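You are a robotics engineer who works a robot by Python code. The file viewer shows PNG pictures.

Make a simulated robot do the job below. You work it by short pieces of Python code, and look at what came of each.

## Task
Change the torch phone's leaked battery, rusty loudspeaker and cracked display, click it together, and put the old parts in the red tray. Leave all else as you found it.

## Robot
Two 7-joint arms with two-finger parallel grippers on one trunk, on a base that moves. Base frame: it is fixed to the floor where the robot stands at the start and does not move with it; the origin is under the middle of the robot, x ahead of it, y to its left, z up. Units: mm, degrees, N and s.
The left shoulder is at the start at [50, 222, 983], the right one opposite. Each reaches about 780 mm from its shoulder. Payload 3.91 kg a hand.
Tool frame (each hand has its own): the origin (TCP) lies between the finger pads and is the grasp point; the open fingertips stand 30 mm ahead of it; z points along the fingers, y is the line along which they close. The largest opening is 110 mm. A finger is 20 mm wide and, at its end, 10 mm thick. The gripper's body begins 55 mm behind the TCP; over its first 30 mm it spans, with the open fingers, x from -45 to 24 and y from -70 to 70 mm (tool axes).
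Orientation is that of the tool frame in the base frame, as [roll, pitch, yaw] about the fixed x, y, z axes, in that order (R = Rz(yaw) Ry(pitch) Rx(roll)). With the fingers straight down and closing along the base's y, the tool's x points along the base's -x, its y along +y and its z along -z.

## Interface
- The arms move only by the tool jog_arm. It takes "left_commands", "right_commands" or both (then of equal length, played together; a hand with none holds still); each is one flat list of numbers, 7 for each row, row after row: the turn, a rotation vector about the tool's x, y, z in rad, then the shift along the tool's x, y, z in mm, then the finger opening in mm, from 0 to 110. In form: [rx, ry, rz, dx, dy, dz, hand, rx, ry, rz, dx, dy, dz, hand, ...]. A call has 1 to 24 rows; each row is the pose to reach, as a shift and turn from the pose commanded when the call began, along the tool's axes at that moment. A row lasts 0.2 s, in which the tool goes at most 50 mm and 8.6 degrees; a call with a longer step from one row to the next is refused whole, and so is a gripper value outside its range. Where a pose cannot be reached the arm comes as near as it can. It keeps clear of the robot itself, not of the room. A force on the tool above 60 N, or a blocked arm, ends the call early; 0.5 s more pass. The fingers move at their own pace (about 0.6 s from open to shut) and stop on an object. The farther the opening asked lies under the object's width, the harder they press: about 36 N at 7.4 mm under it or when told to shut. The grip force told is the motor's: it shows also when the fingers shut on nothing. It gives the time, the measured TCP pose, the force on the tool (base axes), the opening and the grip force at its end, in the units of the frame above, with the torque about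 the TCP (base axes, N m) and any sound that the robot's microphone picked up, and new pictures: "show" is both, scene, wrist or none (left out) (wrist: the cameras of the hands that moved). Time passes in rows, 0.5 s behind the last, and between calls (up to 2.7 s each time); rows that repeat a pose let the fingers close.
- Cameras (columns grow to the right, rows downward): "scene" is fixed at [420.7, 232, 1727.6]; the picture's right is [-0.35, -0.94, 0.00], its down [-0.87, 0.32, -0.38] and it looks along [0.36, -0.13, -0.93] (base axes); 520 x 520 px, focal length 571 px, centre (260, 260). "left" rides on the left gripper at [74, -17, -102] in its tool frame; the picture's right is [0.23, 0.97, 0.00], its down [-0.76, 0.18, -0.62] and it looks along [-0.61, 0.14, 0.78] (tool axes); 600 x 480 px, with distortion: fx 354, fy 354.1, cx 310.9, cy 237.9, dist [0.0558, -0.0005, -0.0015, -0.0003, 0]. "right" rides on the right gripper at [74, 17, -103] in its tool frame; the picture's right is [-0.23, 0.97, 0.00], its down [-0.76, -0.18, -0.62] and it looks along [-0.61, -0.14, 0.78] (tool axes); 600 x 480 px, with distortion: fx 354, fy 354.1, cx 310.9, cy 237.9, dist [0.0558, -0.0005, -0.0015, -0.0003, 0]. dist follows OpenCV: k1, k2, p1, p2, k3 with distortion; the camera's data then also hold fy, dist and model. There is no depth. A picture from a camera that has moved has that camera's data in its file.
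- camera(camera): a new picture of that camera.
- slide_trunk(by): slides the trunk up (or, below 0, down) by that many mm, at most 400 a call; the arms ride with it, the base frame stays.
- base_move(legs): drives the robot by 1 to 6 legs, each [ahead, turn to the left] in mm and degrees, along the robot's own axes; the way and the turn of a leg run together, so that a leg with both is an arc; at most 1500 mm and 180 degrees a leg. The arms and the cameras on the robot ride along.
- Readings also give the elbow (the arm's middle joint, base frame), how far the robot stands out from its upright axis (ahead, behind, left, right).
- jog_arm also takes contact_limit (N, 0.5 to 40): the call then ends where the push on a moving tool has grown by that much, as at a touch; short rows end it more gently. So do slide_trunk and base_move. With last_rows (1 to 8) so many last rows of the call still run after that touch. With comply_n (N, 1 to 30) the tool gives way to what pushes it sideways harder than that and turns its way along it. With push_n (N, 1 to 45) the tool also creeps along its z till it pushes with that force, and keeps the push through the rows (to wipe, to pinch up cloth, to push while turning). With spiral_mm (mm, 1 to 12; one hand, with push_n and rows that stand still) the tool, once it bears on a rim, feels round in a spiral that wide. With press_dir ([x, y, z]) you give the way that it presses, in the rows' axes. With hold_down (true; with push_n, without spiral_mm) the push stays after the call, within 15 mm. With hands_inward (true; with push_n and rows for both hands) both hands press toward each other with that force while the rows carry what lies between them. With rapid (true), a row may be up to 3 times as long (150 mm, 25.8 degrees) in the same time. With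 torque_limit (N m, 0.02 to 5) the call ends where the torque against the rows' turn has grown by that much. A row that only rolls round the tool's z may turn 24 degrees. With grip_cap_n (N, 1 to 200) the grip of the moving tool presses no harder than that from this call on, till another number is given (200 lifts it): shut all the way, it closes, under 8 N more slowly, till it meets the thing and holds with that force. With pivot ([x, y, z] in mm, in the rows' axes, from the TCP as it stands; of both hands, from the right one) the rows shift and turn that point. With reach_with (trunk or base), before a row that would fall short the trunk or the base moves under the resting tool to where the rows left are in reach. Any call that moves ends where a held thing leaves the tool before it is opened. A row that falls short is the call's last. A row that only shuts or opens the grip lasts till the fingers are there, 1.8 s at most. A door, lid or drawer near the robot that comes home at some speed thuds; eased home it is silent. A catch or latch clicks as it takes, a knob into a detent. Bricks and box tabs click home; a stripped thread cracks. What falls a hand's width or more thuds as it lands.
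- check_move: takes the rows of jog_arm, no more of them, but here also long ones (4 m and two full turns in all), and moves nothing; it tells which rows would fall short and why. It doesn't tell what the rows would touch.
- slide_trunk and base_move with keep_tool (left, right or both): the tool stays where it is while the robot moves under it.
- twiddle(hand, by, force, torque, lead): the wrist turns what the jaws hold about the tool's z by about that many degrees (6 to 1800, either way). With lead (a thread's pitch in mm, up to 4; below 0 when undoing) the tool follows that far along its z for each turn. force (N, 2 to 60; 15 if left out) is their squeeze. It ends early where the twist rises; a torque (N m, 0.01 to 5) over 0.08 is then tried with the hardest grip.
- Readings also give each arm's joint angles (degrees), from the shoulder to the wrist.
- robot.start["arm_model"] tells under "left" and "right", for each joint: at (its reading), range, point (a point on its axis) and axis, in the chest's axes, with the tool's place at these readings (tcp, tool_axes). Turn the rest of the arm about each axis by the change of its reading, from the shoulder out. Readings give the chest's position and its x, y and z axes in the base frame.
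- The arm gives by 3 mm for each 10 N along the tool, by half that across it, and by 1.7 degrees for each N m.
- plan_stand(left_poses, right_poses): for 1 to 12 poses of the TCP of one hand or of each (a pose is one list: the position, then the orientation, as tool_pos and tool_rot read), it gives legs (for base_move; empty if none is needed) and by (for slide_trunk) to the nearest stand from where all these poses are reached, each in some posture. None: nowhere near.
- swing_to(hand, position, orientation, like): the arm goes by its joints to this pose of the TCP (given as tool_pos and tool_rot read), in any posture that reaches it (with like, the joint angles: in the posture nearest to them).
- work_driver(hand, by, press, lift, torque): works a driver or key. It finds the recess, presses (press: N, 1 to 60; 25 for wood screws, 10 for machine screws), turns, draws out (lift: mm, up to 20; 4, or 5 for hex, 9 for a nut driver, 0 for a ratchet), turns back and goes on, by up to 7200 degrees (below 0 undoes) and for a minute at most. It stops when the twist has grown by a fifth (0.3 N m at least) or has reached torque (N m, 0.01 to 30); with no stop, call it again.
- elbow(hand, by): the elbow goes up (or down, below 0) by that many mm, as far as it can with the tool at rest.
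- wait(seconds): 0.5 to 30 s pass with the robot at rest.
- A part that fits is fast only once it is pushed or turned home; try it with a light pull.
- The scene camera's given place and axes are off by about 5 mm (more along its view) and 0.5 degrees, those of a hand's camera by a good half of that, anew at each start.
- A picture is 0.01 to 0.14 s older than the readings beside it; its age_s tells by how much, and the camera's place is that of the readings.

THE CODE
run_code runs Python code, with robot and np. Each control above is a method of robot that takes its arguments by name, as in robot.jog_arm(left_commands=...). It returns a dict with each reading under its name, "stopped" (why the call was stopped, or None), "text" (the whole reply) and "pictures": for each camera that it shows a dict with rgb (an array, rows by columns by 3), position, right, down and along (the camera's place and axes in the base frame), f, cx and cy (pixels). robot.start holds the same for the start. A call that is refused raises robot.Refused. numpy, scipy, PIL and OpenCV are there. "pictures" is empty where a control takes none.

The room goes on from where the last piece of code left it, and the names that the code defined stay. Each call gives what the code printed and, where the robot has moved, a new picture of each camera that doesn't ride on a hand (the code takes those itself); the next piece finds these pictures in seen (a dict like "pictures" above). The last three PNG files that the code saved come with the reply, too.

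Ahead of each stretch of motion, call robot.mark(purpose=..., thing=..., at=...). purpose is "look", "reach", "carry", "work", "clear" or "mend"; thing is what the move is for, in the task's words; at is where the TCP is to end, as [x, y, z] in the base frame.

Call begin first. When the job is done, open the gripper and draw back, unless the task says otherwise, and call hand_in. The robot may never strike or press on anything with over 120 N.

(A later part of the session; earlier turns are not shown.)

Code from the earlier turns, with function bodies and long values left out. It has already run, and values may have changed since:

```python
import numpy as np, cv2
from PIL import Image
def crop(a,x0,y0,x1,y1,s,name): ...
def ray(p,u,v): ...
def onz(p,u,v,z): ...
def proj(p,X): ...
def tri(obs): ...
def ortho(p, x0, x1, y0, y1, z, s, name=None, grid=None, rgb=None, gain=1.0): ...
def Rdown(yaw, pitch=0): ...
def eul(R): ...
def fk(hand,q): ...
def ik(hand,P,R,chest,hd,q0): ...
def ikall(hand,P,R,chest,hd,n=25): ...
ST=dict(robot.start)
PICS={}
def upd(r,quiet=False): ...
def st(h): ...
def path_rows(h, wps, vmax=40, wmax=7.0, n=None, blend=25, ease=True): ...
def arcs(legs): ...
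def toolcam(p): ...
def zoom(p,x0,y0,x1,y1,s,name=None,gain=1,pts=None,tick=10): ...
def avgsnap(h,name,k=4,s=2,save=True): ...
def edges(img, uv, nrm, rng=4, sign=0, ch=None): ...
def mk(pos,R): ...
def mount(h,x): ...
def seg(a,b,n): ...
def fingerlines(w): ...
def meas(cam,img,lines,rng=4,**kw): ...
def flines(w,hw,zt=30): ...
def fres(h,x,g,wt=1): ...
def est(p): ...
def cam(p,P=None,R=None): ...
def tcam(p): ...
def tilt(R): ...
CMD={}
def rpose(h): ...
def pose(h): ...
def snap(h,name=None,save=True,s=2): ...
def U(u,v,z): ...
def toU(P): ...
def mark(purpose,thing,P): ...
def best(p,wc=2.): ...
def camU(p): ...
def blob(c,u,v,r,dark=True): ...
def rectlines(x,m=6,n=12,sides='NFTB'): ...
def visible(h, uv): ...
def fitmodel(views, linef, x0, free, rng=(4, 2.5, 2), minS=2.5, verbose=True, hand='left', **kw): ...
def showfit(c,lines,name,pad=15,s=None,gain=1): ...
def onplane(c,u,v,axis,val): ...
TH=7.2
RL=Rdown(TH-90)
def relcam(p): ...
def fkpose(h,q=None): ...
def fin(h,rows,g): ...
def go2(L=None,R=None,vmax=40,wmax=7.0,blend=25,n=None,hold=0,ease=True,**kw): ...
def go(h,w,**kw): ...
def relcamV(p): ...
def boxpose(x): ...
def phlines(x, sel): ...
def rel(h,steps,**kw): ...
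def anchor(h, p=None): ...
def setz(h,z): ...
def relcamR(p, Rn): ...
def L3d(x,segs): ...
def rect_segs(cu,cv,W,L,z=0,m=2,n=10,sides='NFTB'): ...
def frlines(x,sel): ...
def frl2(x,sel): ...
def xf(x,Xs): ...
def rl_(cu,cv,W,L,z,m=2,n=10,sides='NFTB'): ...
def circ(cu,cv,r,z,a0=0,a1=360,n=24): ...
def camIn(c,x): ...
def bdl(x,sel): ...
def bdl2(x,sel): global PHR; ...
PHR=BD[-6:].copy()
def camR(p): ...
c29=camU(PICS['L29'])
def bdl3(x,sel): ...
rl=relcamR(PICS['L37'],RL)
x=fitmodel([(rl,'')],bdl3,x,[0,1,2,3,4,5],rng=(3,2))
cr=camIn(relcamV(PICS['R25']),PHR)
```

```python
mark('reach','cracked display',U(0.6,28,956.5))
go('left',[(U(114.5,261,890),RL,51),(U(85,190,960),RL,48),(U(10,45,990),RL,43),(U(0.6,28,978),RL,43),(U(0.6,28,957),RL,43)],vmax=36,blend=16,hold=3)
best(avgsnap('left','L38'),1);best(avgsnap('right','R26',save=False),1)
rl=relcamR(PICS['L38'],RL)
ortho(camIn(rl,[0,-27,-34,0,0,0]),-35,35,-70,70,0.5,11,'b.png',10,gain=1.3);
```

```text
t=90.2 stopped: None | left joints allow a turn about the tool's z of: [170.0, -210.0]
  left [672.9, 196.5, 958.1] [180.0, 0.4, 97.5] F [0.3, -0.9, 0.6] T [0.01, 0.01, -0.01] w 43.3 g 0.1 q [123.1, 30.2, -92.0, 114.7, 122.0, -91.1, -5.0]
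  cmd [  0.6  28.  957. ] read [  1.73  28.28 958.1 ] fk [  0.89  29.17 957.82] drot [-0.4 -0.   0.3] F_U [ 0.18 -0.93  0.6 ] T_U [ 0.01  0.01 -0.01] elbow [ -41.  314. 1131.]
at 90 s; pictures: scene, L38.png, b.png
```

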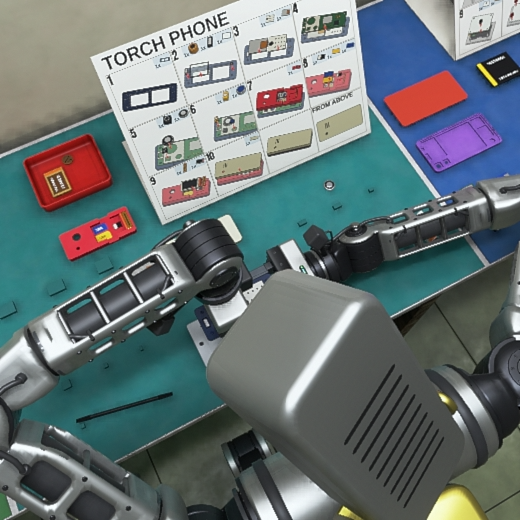

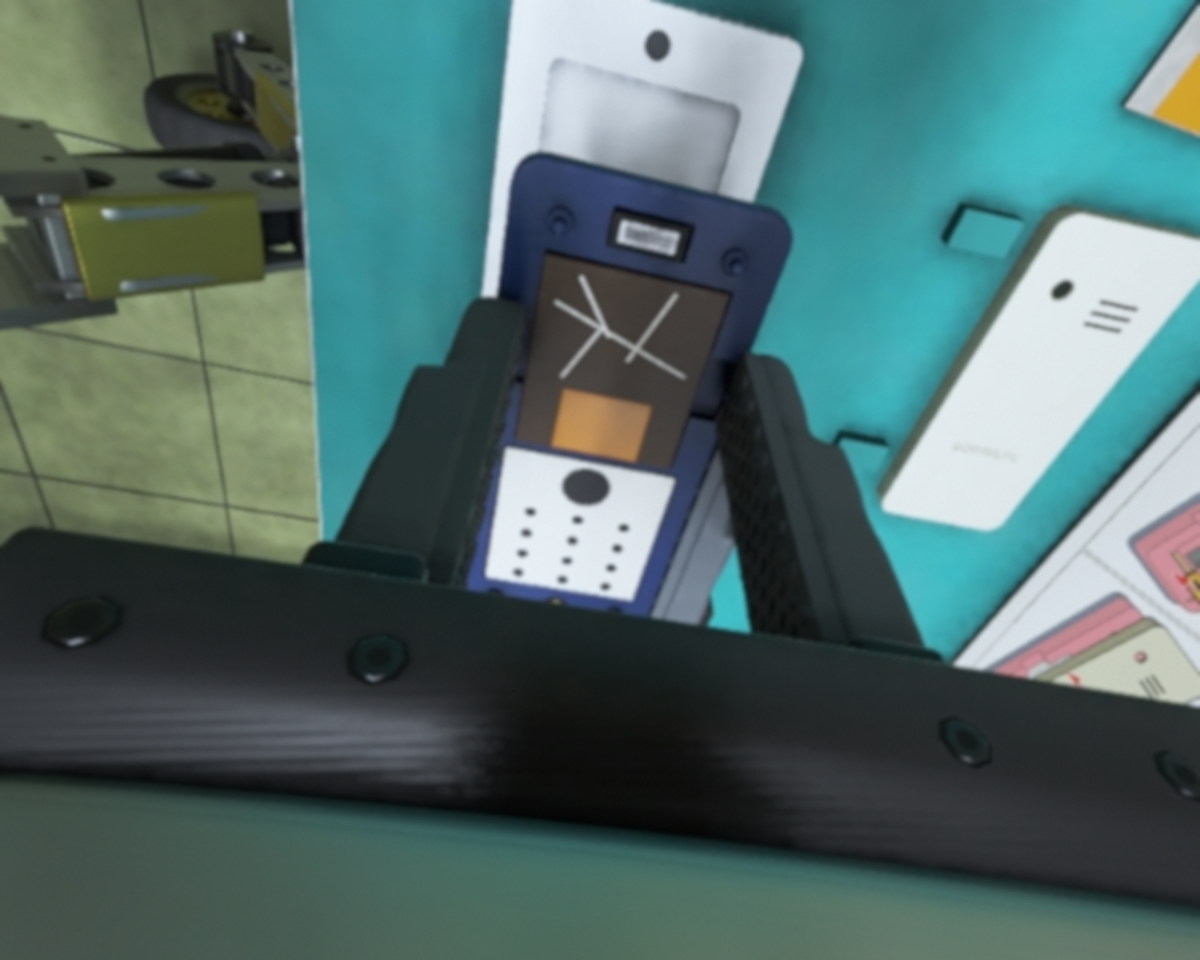

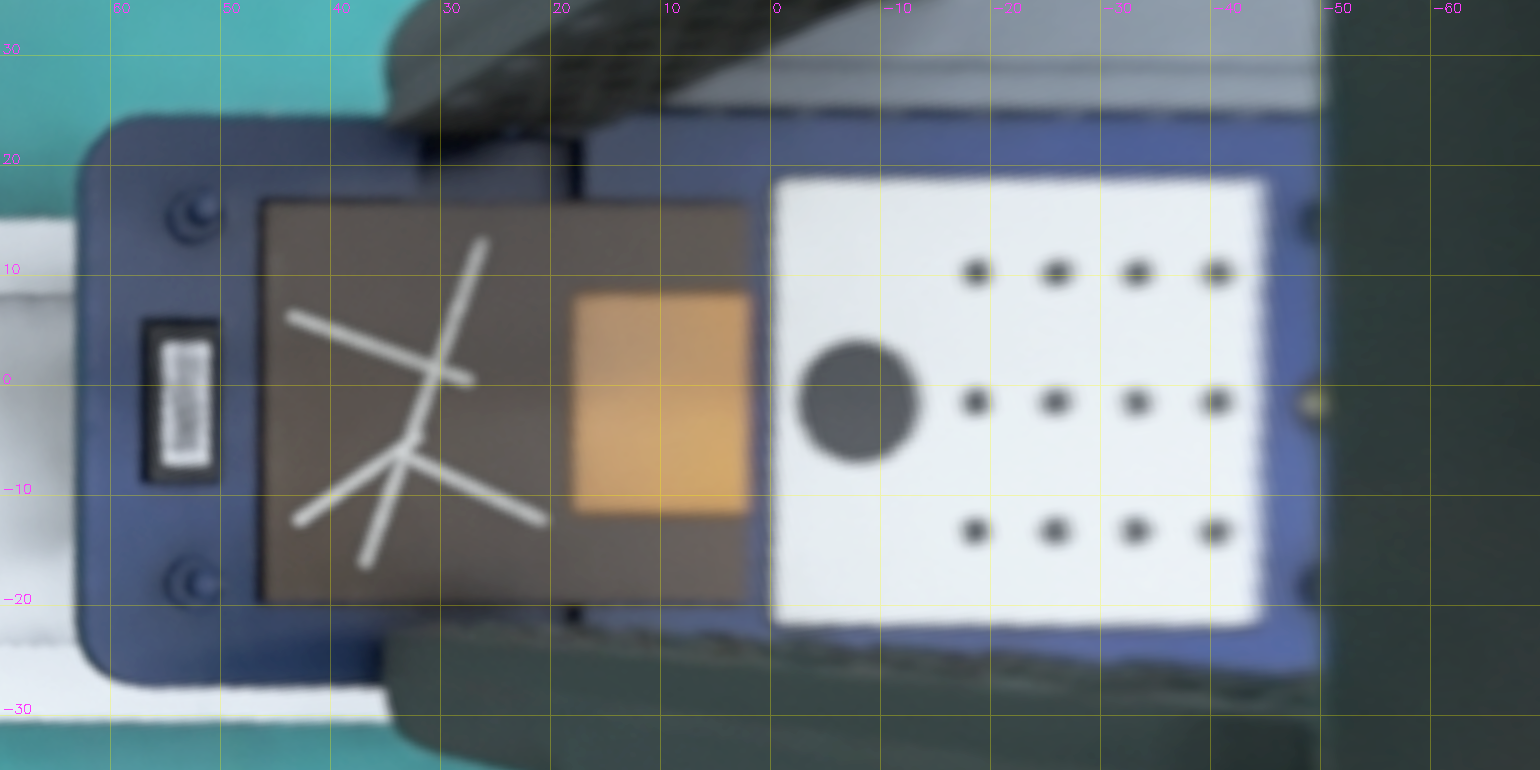

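```python
sn=dict(pW=40.6,pv=-23.2,pL=45,pz=0.3,pu=0, du=0,dv=23.8,dW=36.8,dL=44.4,dz=1.0, ou=0,ov=9.7,oW=20,oL=16,oz=1.1, shW=52.6,shL=125,shz=-0.5, cr=5.6,cv=-8.7)
sk=list(sn);sx={k:6+i for i,k in enumerate(sk)}
def shl(x,sel):
    d=dict(zip(sk,x[6:]));L=[];R='R' in sel
    if 'k' in sel: L+=rl_(d['pu'],d['pv'],d['pW'],d['pL'],d['pz'],3,10)+[circ(d['pu'],d['cv'],d['cr'],d['pz'],0,345,16)]
    if 'o' in sel: L+=rl_(d['ou'],d['ov'],d['oW'],d['oL'],d['oz'],2,8,'NFT')
    if 'd' in sel: L+=rl_(d['du'],d['dv'],d['dW'],d['dL'],d['dz'],3,10,'NTB' if R else 'NFB')
    W,v1,z=d['shW']/2,d['shL']/2,d['shz']
    if 's' in sel:
        if R: L+=[seg([W,15,z],[W,52,z],10),seg([-W,15,z],[-W,52,z],10),seg([-12,v1,z],[-9,v1,z],2),seg([9,v1,z],[13,v1,z],3)]
        else: L+=[seg([W,38,z],[W,55,z],6),seg([-W,38,z],[-W,55,z],6)]
    return xf(PHR,L) if R else xf(x[:6],L)
rv=relcamV(PICS['R25'])
x=np.r_[-1.5,-26.5,-34.3,0,0,0,list(sn.values())]
x=fitmodel([(rl,'kos')],shl,x,[0,1,2,3,4,5],rng=(4,2),verbose=False);print(x[:6])
SH=fitmodel([(rl,'kods'),(rv,'Rkods')],shl,x,[i for i in range(len(x)) if i not in(sx['shL'],)],rng=(2.5,2,2),verbose=False)
print(SH[:6],{k:float(round(SH[sx[k]],2)) for k in sk})
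a=showfit(rl,shl(SH,'kods'),None,s=4.4,gain=1.3);b=showfit(rv,shl(SH,'Rkods'),None,s=4.6,gain=1.4)
H=max(a.shape[0],b.shape[0]);Image.fromarray(np.hstack([np.pad(i,((0,H-i.shape[0]),(0,0),(0,0))) for i in(a,b)])).save('a.png')
```

```text
[ -1.48 -26.94 -34.48   0.31  -0.59  -0.08]
[ -1.2  -28.47 -35.26   0.17  -0.32   0.01] {'pW': 40.86, 'pv': -22.76, 'pL': 44.95, 'pz': 0.0, 'pu': -0.18, 'du': 0.07, 'dv': 22.62, 'dW': 36.68, 'dL': 43.51, 'dz': 1.47, 'ou': -0.31, 'ov': 45.74, 'oW': 19.8, 'oL': -54.02, 'oz': 0.94, 'shW': 53.17, 'shL': 125.0, 'shz': -0.9, 'cr': 5.62, 'cv': -7.98}
at 90 s; pictures: a.png
```

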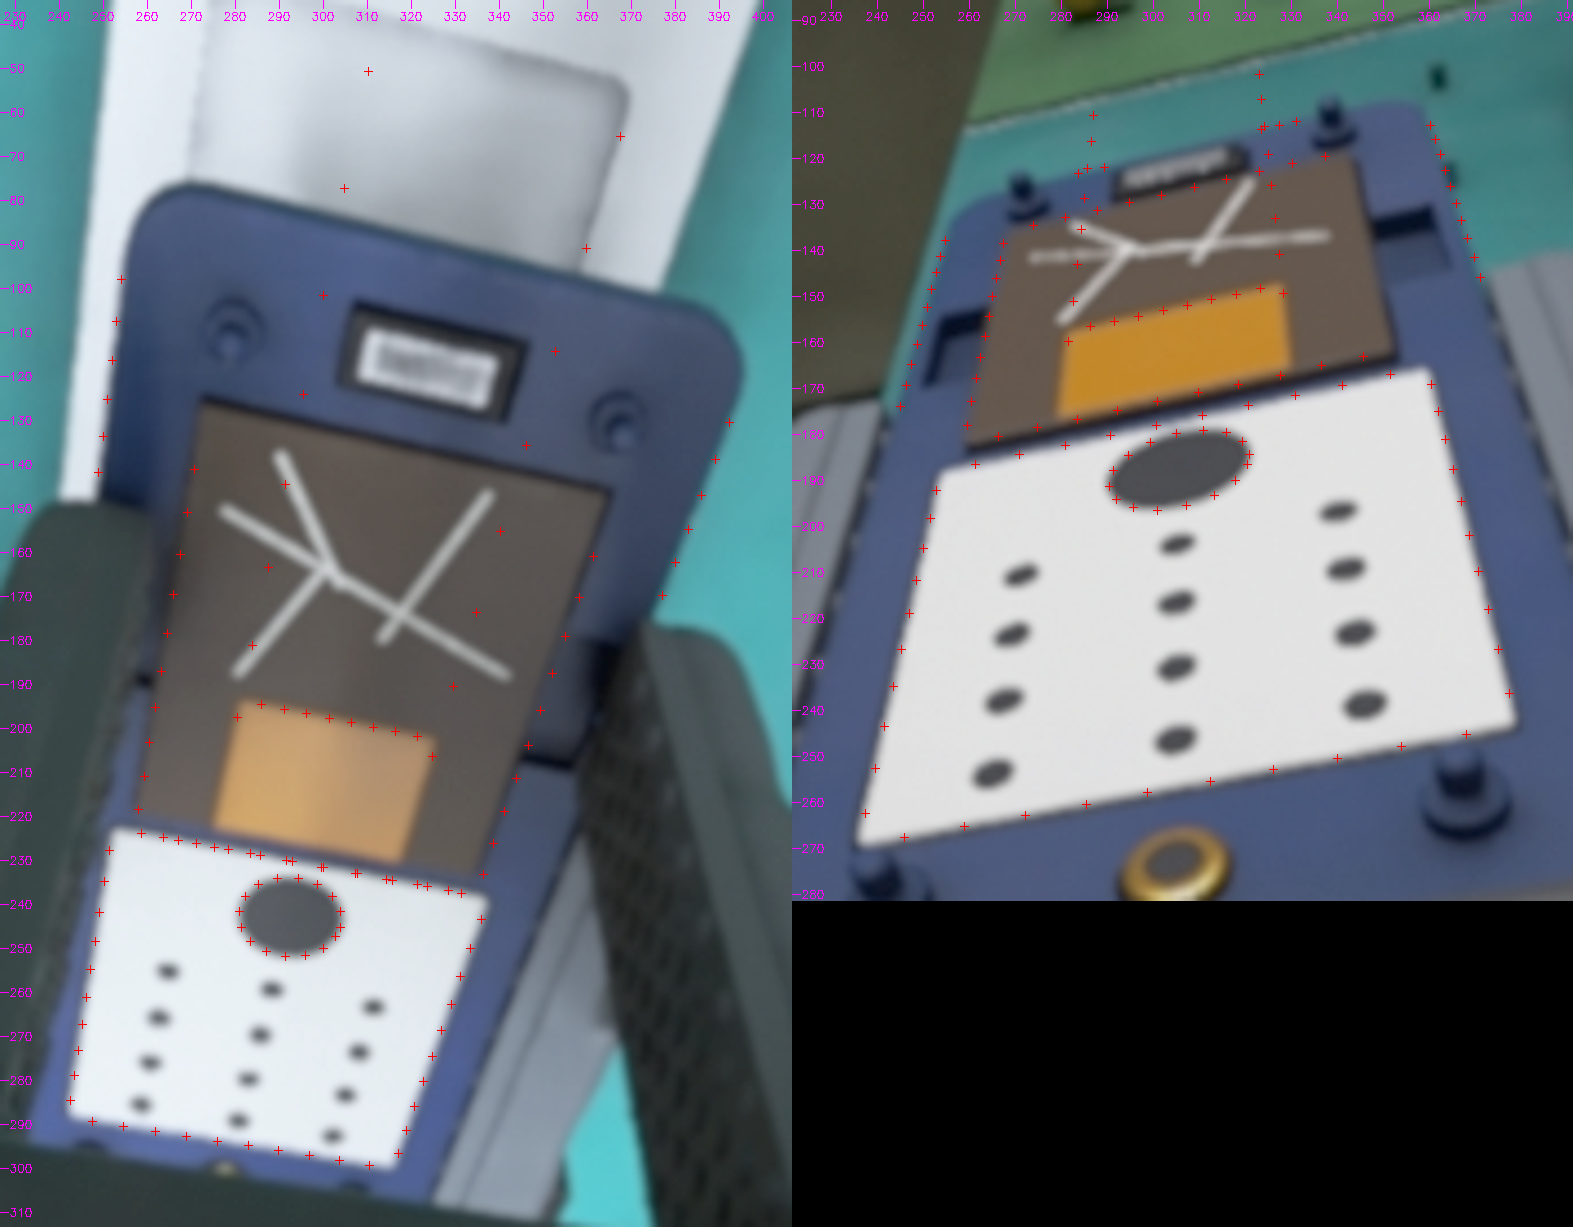

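```python
def shl(x,sel):
    d=dict(zip(sk,x[6:]));L=[];R='R' in sel
    if 'k' in sel: L+=rl_(d['pu'],d['pv'],d['pW'],d['pL'],d['pz'],3,10)+[circ(d['pu'],d['cv'],d['cr'],d['pz'],0,345,16)]
    if 'o' in sel: L+=rl_(d['ou'],d['ov'],d['oW'],d['oL'],d['oz'],2,8,'NFT' if R else 'NFTB')
    if 'd' in sel: L+=rl_(d['du'],d['dv'],d['dW'],d['dL'],d['oz'],3,10,'NT' if R else 'NFT')
    W,v1,z=d['shW']/2,d['shL']/2,d['shz']
    if 's' in sel:
        if R: L+=[seg([W,15,z],[W,52,z],10),seg([-W,15,z],[-W,52,z],10),seg([-12,v1,z],[-9,v1,z],2),seg([9,v1,z],[13,v1,z],3)]
        else: L+=[seg([W,38,z],[W,55,z],6),seg([-W,38,z],[-W,55,z],6)]
    return xf(PHR,L) if R else xf(x[:6],L)
x=SH.copy()
for k,v in dict(ov=10.6,oL=16,dv=24.6,dL=44,dz=1).items(): x[sx[k]]=v
SH=fitmodel([(rl,'kods'),(rv,'Rkods')],shl,x,[i for i in range(len(x)) if i not in(sx['shL'],sx['dz'],sx['dL'])],rng=(2.5,2,2),verbose=False)
print(SH[:6],{k:float(round(SH[sx[k]],2)) for k in sk})
cr26=camIn(relcamV(PICS['R26']),PHR)
zoom(cr26,200,90,410,200,6,'a.png',gain=1.6,pts=proj(cr26,[[1.2+a*21.65,28.4+b*9.5,5.2] for a in(-1,1) for b in(-1,1)]));
```

```text
[ -1.27 -27.6  -35.13   0.05  -0.24  -0.08] {'pW': 40.7, 'pv': -23.2, 'pL': 44.72, 'pz': 0.28, 'pu': -0.11, 'du': 0.09, 'dv': 24.17, 'dW': 36.84, 'dL': 44.0, 'dz': 1.0, 'ou': -0.38, 'ov': -4.46, 'oW': 19.8, 'oL': 45.1, 'oz': 1.21, 'shW': 53.19, 'shL': 125.0, 'shz': -0.9, 'cr': 5.6, 'cv': -8.48}
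at 90 s; pictures: a.png
```

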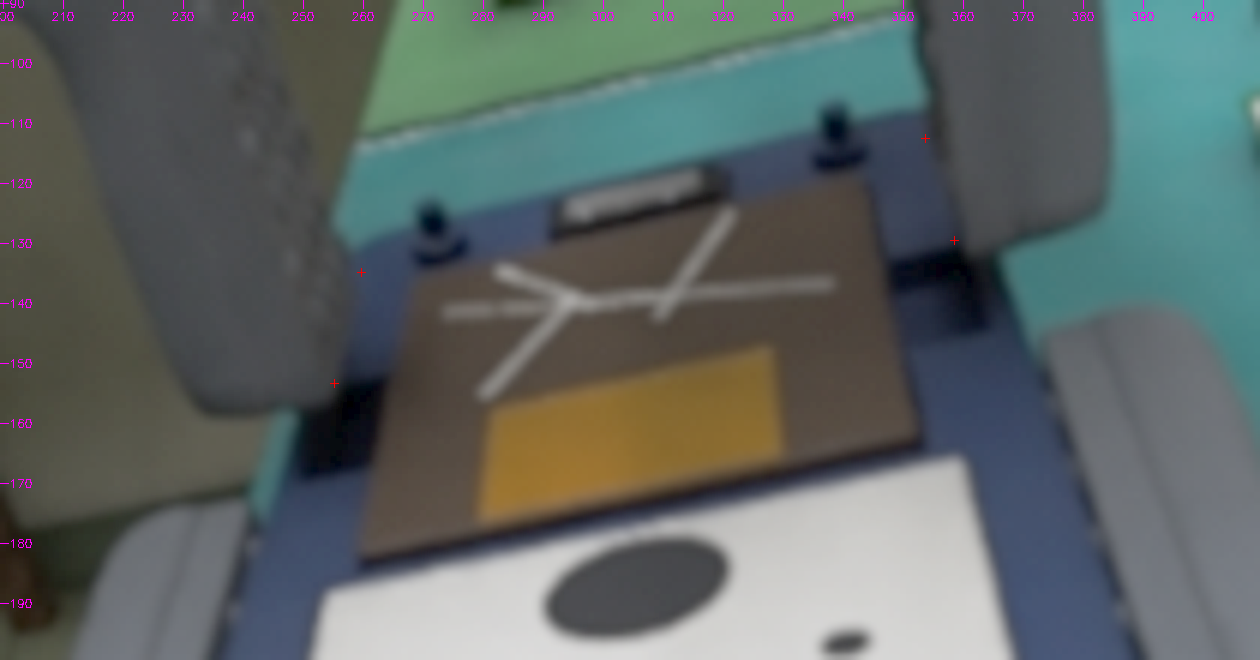

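```python
mark('reach','cracked display',U(-0.2,27.5,951.5))
r=rel('left',[(-.4,-.3,-2,43),(-.8,-.5,-4,43),(-.8,-.5,-5,43),(-.8,-.5,-5.5,43),(-.8,-.5,-5.5,43),(-.8,-.5,-5.5,43),(-.8,-.5,-5.5,43)]);st('right')
best(avgsnap('left','L39',save=False),1);best(avgsnap('right','R27',save=False),1)
SH[sx['ov']]=10.1;SH[sx['oL']]=16
rl=relcamR(PICS['L39'],RL);x=SH.copy();x[:3]=[0,-26,-30]
x=fitmodel([(rl,'kod')],shl,x,[0,1,2],rng=(4,2),verbose=False);x=fitmodel([(rl,'kod')],shl,x,[0,1,2,3,4,5],rng=(2,),verbose=False);print(x[:6])
cr27=camIn(relcamV(PICS['R27']),PHR)
zoom(cr27,200,90,410,200,6,'a.png',gain=1.6,pts=proj(cr27,[[-x[0]+a*21.65,-x[1]+b*9.5,-.7] for a in(-1,1) for b in(-1,1)]));
```

```text
t=91.7 stopped: None | left joints allow a turn about the tool's z of: [170.0, -210.0]
  left [672.5, 197.0, 952.7] [179.9, 0.4, 97.4] F [0.6, 0.4, 2.5] T [0.04, -0.01, 0.0] w 43.3 g 0.0 q [122.6, 30.2, -92.2, 115.5, 121.4, -90.5, -4.5]
  cmd [ -0.2  27.5 951.5] read [  1.4   28.82 952.7 ] fk [ -0.48  28.65 952.5 ] drot [-0.4 -0.1  0.2] F_U [0.65 0.32 2.5 ] T_U [ 0.04 -0.01  0.  ] elbow [ -39.  313. 1131.]
  right [676.3, 153.0, 914.2] [-138.8, -89.7, 56.1] F [0.3, 0.3, -2.8] T [-0.09, 0.04, -0.02] w 53.5 g 36.2 q [84.9, 51.2, -100.3, 129.9, 27.9, 13.5, -130.3]
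[  0.07 -27.17 -30.96  -0.28  -0.02  -0.09]
at 92 s; pictures: scene, a.png
```

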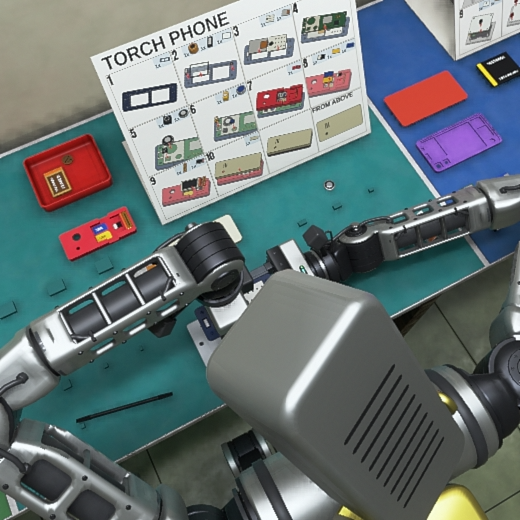

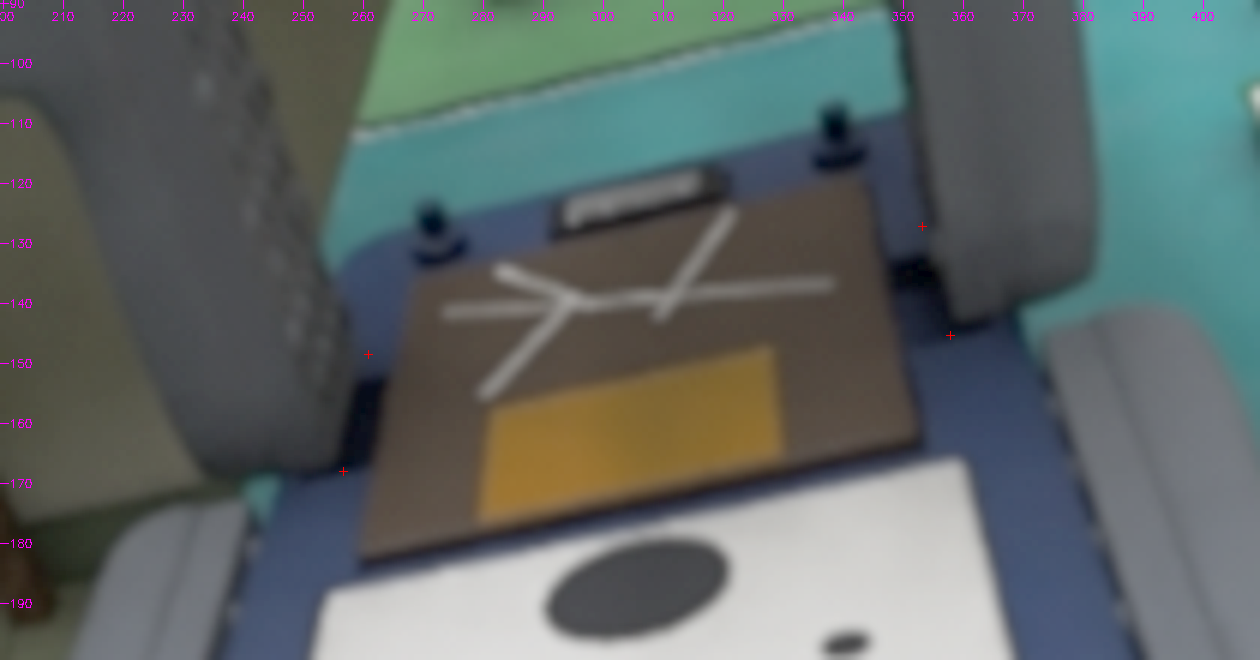

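```python
r=rel('left',[(0,0,0.5,43),(0,0,0.6,0),(0,0,0.6,0)],grip_cap_n=9);st('right')
best(avgsnap('left','L40',save=False),1);best(avgsnap('right','R28',save=False),1)
if 35.5<ST['left_gripper_width']<38:
    DSCMD=CMD['left']
    mark('work','cracked display',U(-0.2,27.5,964))
    r=rel('left',[(0,0,z,0) for z in (1,2.2,3.5,5,7,9,12)],contact_limit=12);st('right')
best(avgsnap('left','L41'),1);best(avgsnap('right','R29',save=False),1)
zoom(PICS['R29'],190,60,420,210,6,'a.png',gain=1.6);
```

```text
t=92.8 stopped: None | left joints allow a turn about the tool's z of: [170.0, -210.0]
  left [672.2, 196.8, 952.9] [179.8, 0.1, 97.0] F [0.6, 0.9, 2.8] T [0.03, -0.07, 0.02] w 36.8 g 7.1 q [122.6, 30.0, -92.1, 115.4, 121.4, -90.7, -4.6]
  cmd [ -0.2  27.5 952.1] read [  1.08  28.66 952.9 ] fk [ -0.65  28.23 952.9 ] drot [-0.1 -0.2 -0.2] F_U [0.71 0.82 2.8 ] T_U [ 0.02 -0.07  0.02] elbow [ -39.  313. 1131.]
  right [676.2, 153.0, 914.3] [-115.5, -89.9, 32.8] F [-0.1, 0.4, -2.5] T [-0.09, 0.04, 0.0] w 53.5 g 35.8 q [84.9, 51.2, -100.3, 129.9, 27.9, 13.6, -130.4]
t=94.6 stopped: None | left joints allow a turn about the tool's z of: [170.0, -210.0]
  left [672.7, 196.8, 965.6] [-180.0, 0.1, 97.3] F [0.3, -0.8, -0.7] T [-0.01, 0.02, 0.0] w 36.8 g 7.0 q [123.5, 29.9, -91.1, 113.9, 122.8, -92.4, -5.2]
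  cmd [ -0.2  27.5 964.1] read [  1.57  28.6  965.6 ] fk [ -0.34  29.1  965.25] drot [-0.1 -0.   0.1] F_U [ 0.2  -0.83 -0.7 ] T_U [-0.01  0.02  0.  ] elbow [ -44.  315. 1134.]
  right [676.9, 153.0, 915.9] [3.7, -89.9, -86.5] F [0.9, 0.5, 0.0] T [-0.03, -0.04, 0.05] w 53.5 g 35.7 q [84.7, 51.2, -100.1, 129.9, 27.9, 13.6, -130.5]
at 95 s; pictures: scene, L41.png, a.png
```

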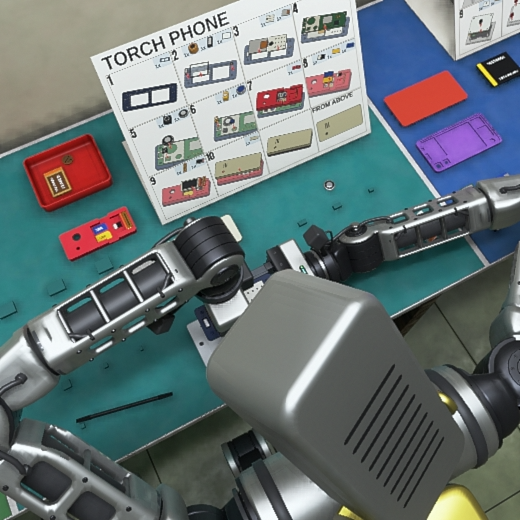

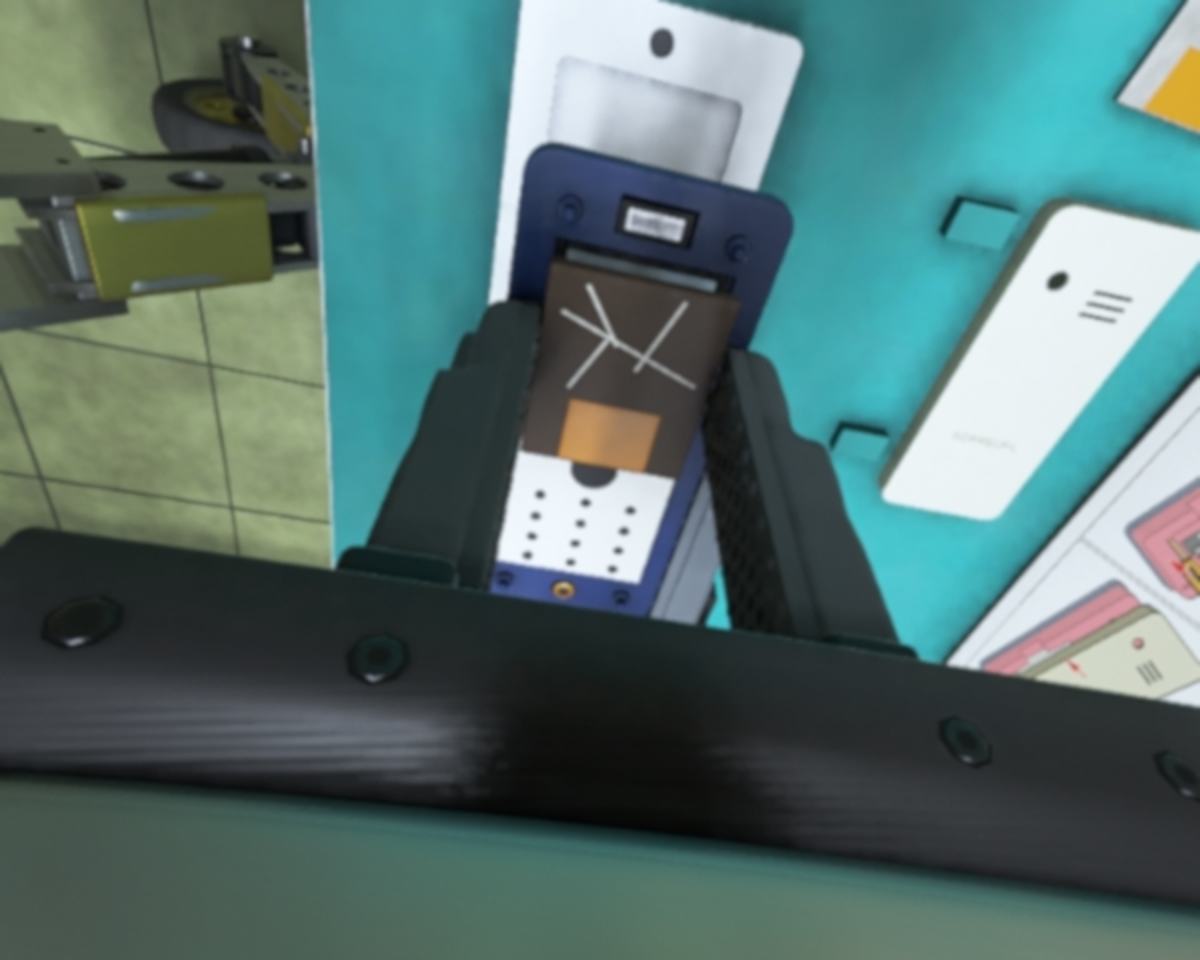

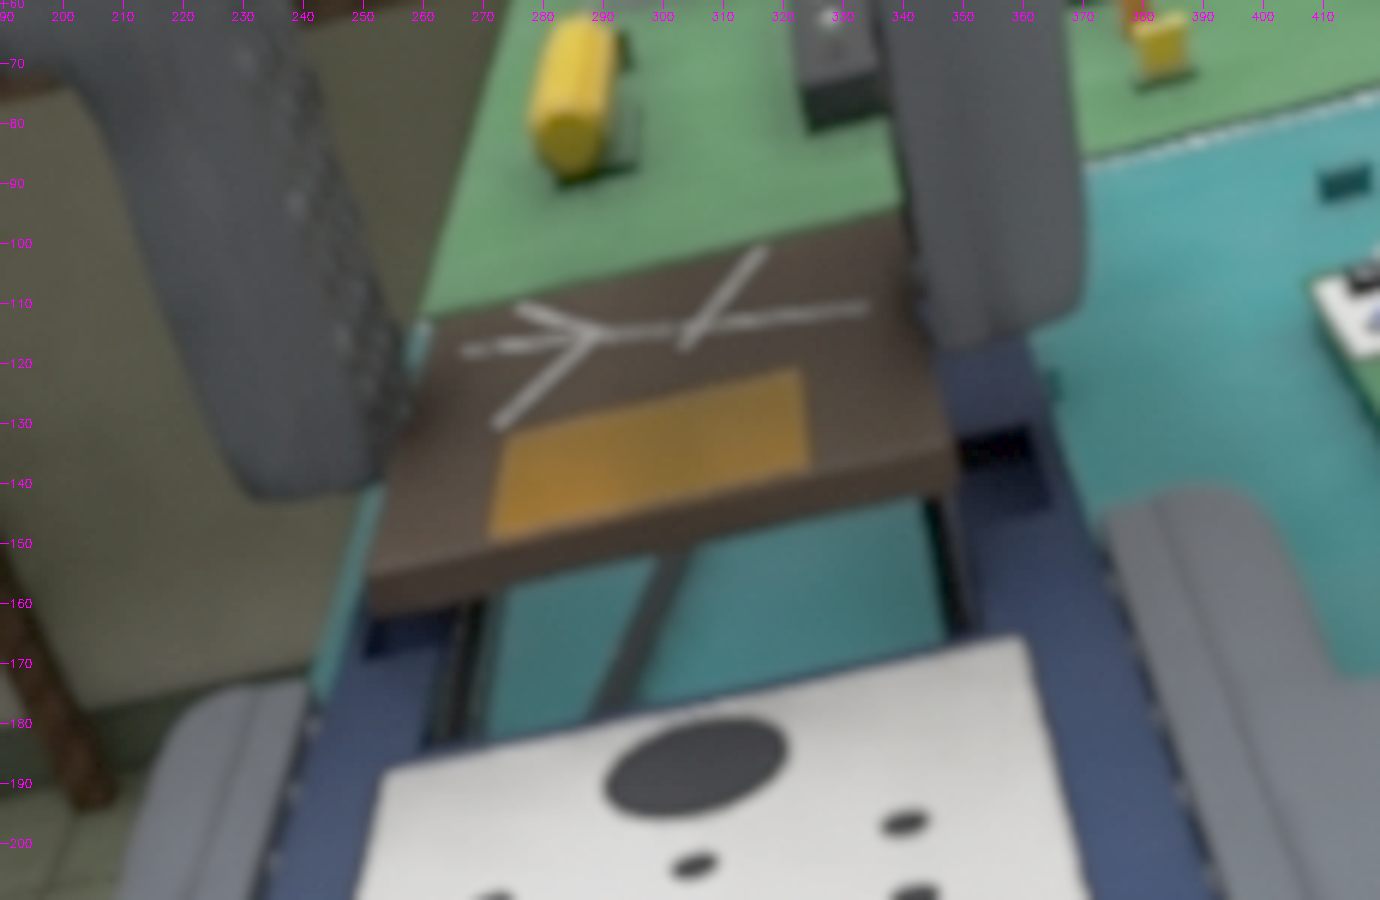

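```python
RT3=Rdown(TH,22)
mark('carry','cracked display',U(362,129,864))
go('left',[(U(0,28,986),RL,0),(U(160,135,975),Rdown(TH-40,8),0),(U(330,135,925),Rdown(TH-3,21),0),(U(362,129,900),RT3,0),(U(362,129,864),RT3,0)],vmax=36,blend=14)
best(avgsnap('left','L42',save=False),1);best(avgsnap('right','R30'),1)
assert ST['left_gripper_width']>35
mark('clear','cracked display',U(355,129,900))
rel('left',[(0,0,0,43)])
best(avgsnap('left','L43'),1);
```

```text
t=98.6 stopped: None | left joints allow a turn about the tool's z of: [200.0, -150.0]
  left [1018.8, 340.5, 863.3] [179.8, 22.0, -172.8] F [-0.4, 0.5, 0.6] T [0.0, 0.03, -0.02] w 36.9 g 7.4 q [102.0, 13.2, -109.0, 39.9, 100.0, -69.1, 26.8]
  cmd [362. 129. 864.] read [362.95 127.79 863.3 ] fk [361.82 127.96 862.57] drot [0.19 0.   0.07] F_U [-0.33  0.55  0.6 ] T_U [ 0.    0.03 -0.02] elbow [  20.  229. 1040.]
t=99.1 stopped: None | left joints allow a turn about the tool's z of: [200.0, -150.0]
  left [1018.8, 340.4, 863.1] [179.8, 22.0, -172.8] F [0.1, 0.3, 0.3] T [0.01, 0.0, 0.02] w 42.9 g 0.0 q [102.0, 13.2, -109.0, 39.9, 99.9, -69.1, 26.8]
  cmd [362. 129. 864.] read [362.94 127.69 863.1 ] fk [362.13 128.3  862.49] drot [0.19 0.   0.07] F_U [0.14 0.29 0.3 ] T_U [ 0.01 -0.    0.02] elbow [  20.  229. 1040.]
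at 99 s; pictures: scene, R30.png, L43.png
```

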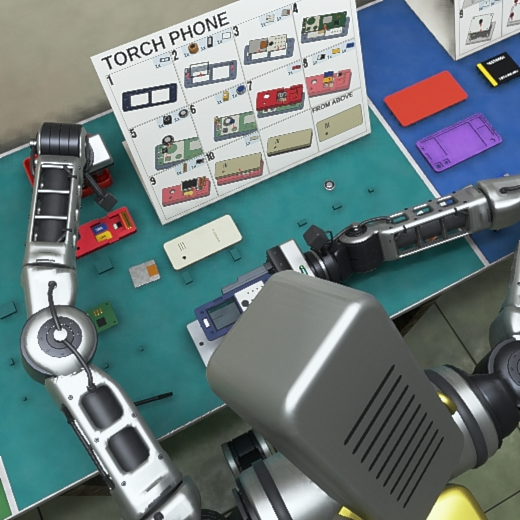

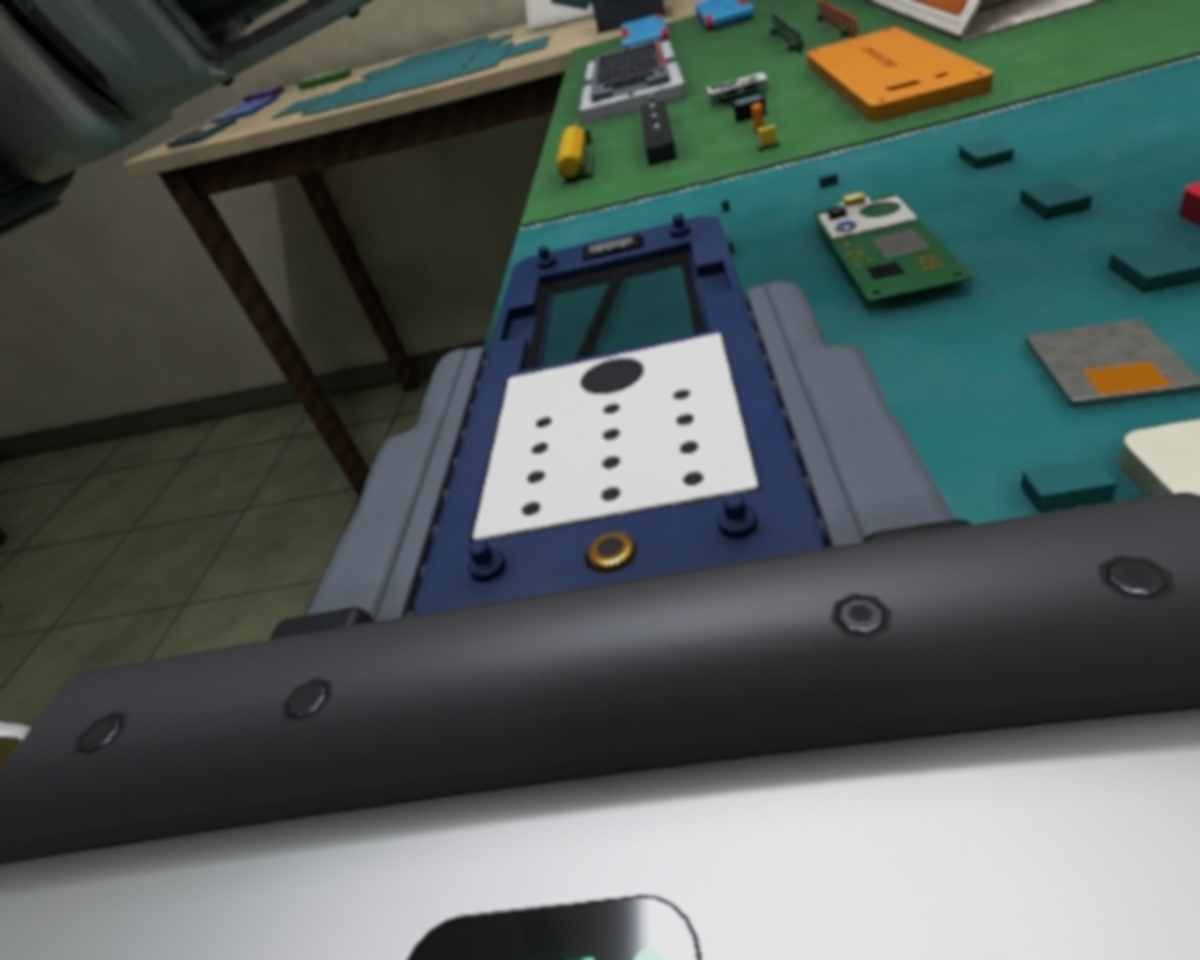

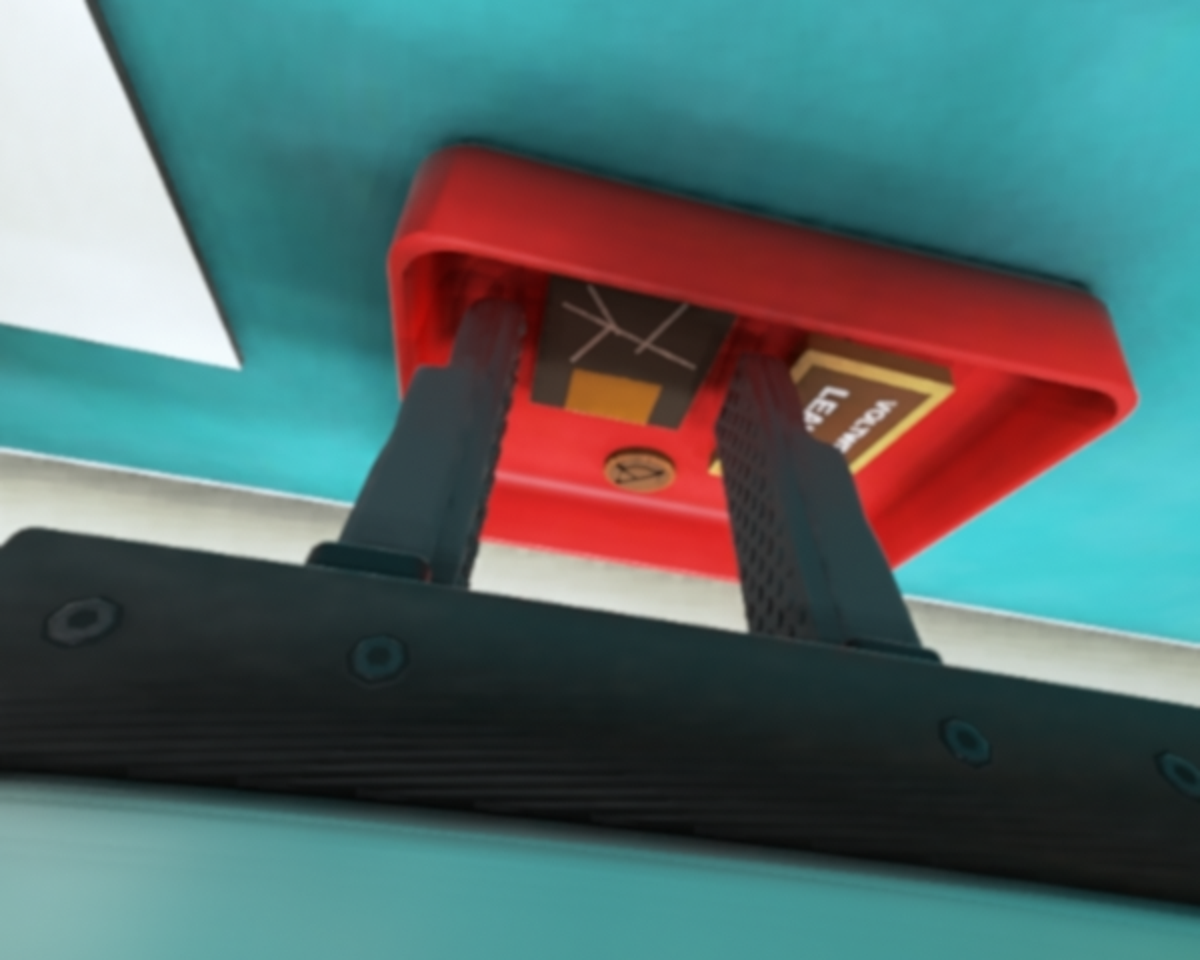

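```python
def dsl(x,sel):
    L=[]
    if 'd' in sel: L+=rl_(0,0,x[6],x[7],0,3,10,''.join(s for s in sel if s in'NFTB'))
    if 'o' in sel: L+=rl_(0,x[8],19.8,x[9],0,2,8,'NFT')
    return xf(x[:6],L)
c23=camU(PICS['L23']);c23['hand']='left';c29['hand']='left';c30=camR(PICS['R30'])
x0=[153,105,831.5,0,0,-5.5,36.8,44.2,-14,16]
x=fitmodel([(c23,'doNFTB')],dsl,x0,[0,1,5],rng=(8,4,2))
ND=fitmodel([(c23,'doNFTB'),(c29,'dNFT')],dsl,x,[0,1,2,5,6,7,8],rng=(4,2))
showfit(c23,dsl(ND,'doNFTB'),'a.png');
```

```text
fit [151.17 101.86 831.5    0.     0.    -4.75  36.8   44.2  -14.    16.  ] n [[0, 4, 0, 0, 0, 1, 1]] med 0.13 rms 0.2
fit [149.66  95.04 829.75   0.     0.    -5.89  36.49  62.37 -10.68  16.  ] n [[0, 1, 1, 0, 0, 1, 1], [10, 10, 10]] med 0.1 rms 0.36
at 99 s; pictures: a.png
```

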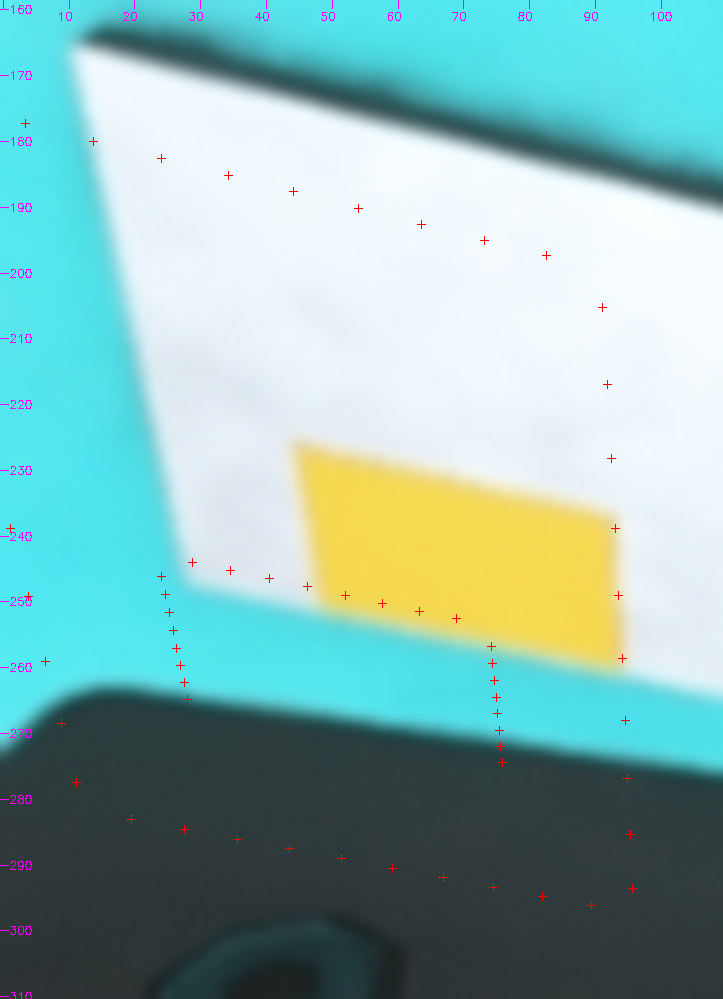

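```python
print(tri([(c23,10.7,165),(c30,513.5,170.5)]),tri([(c23,113,191),(c30,570,160.5)]),tri([(c23,28,247.5),(c30,536,200.5)]))
for z in(825,827): print([onz(c23,u,v,z).round(1) for u,v in[(10.7,165),(113,191),(113.5,264),(28,247.5)]])
x0=[152,104.5,825,0,0,-5.5,36.8,44.2,-14,16]
C=np.mean([onz(c23,u,v,825) for u,v in[(10.7,165),(113,191),(113.5,264),(28,247.5)]],0);x0[:2]=C[:2]
x=fitmodel([(c23,'doNFTB')],dsl,x0,[0,1,2,5,7,8],rng=(5,3,2))
ND=x;showfit(c23,dsl(ND,'doNFTB'),'a.png');
```

```text
(array([139.35, 129.43, 823.32]), [0.91, 0.91]) (array([176.38, 126.81, 823.97]), [1.05, 1.05]) (array([135.49,  86.32, 824.79]), [1.37, 1.37])
[array([141.5, 130.3, 825. ]), array([177.8, 127. , 825. ]), array([173.2,  83.3, 825. ]), array([136.9,  85.9, 825. ])]
[array([143.1, 131.7, 827. ]), array([178.8, 128.5, 827. ]), array([174.2,  85.5, 827. ]), array([138.5,  88. , 827. ])]
fit [156.13 105.01 823.43   0.     0.    -5.77  36.8   45.2  -14.46  16.  ] n [[10, 10, 10, 10, 8, 8, 8]] med 0.08 rms 0.14
at 99 s; pictures: a.png
```

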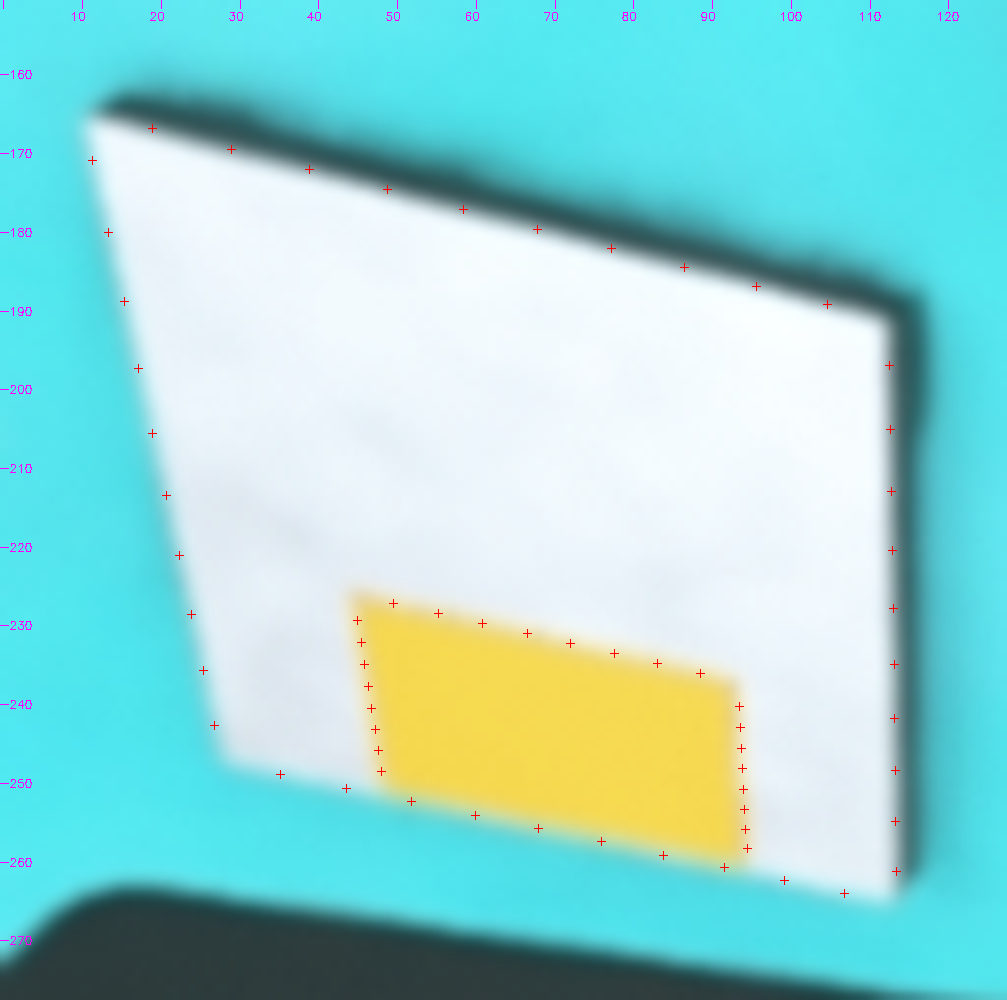

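```python
RD=Rdown(TH-90-5.8)
mark('reach','new display',U(157.3,108.8,858))
go('left',[(U(360,130,902),RT3,43),(U(290,135,925),Rdown(TH-25,14),44),(U(175,115,900),Rdown(TH-88,2),44),(U(157.3,108.8,878),RD,44),(U(157.3,108.8,858.5),RD,44)],vmax=36,blend=14,hold=3)
best(avgsnap('left','L44'),1);best(avgsnap('right','R31'),1)
rl=relcamR(PICS['L44'],RL)
x=fitmodel([(rl,'doNFTB')],dsl,[0,-2.8,-33.5,0,0,0,36.8,44.6,-14.3,16],[0,1,5],rng=(8,4,2));x=fitmodel([(rl,'doNFTB')],dsl,x,[0,1,2,5,7,8],rng=(2,2))
showfit(rl,dsl(x,'doNFTB'),'a.png');
```

```text
t=103.4 stopped: None | left joints allow a turn about the tool's z of: [130.0, -230.0]
  left [817.5, 293.9, 857.8] [180.0, 0.1, 91.4] F [0.1, -1.0, 0.4] T [0.01, -0.01, 0.01] w 43.9 g 0.1 q [108.8, 34.3, -104.2, 91.7, 105.5, -86.3, -40.4]
  cmd [157.3 108.8 858.5] read [157.4  106.79 857.8 ] fk [157.3  108.02 857.63] drot [-0.1   0.01  0.  ] F_U [-0.03 -1.    0.4 ] T_U [ 0.01 -0.01  0.01] elbow [ -23.  333. 1059.]
fit [ -1.8   -2.91 -33.5    0.     0.     0.16  36.8   44.6  -14.3   16.  ] n [[10, 10, 10, 10, 8, 8, 8]] med 0.14 rms 0.2
fit [ -1.73  -3.33 -34.15   0.     0.     0.11  36.8   44.93 -14.16  16.  ] n [[10, 10, 10, 10, 8, 8, 8]] med 0.06 rms 0.1
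at 103 s; pictures: scene, L44.png, R31.png, a.png
```

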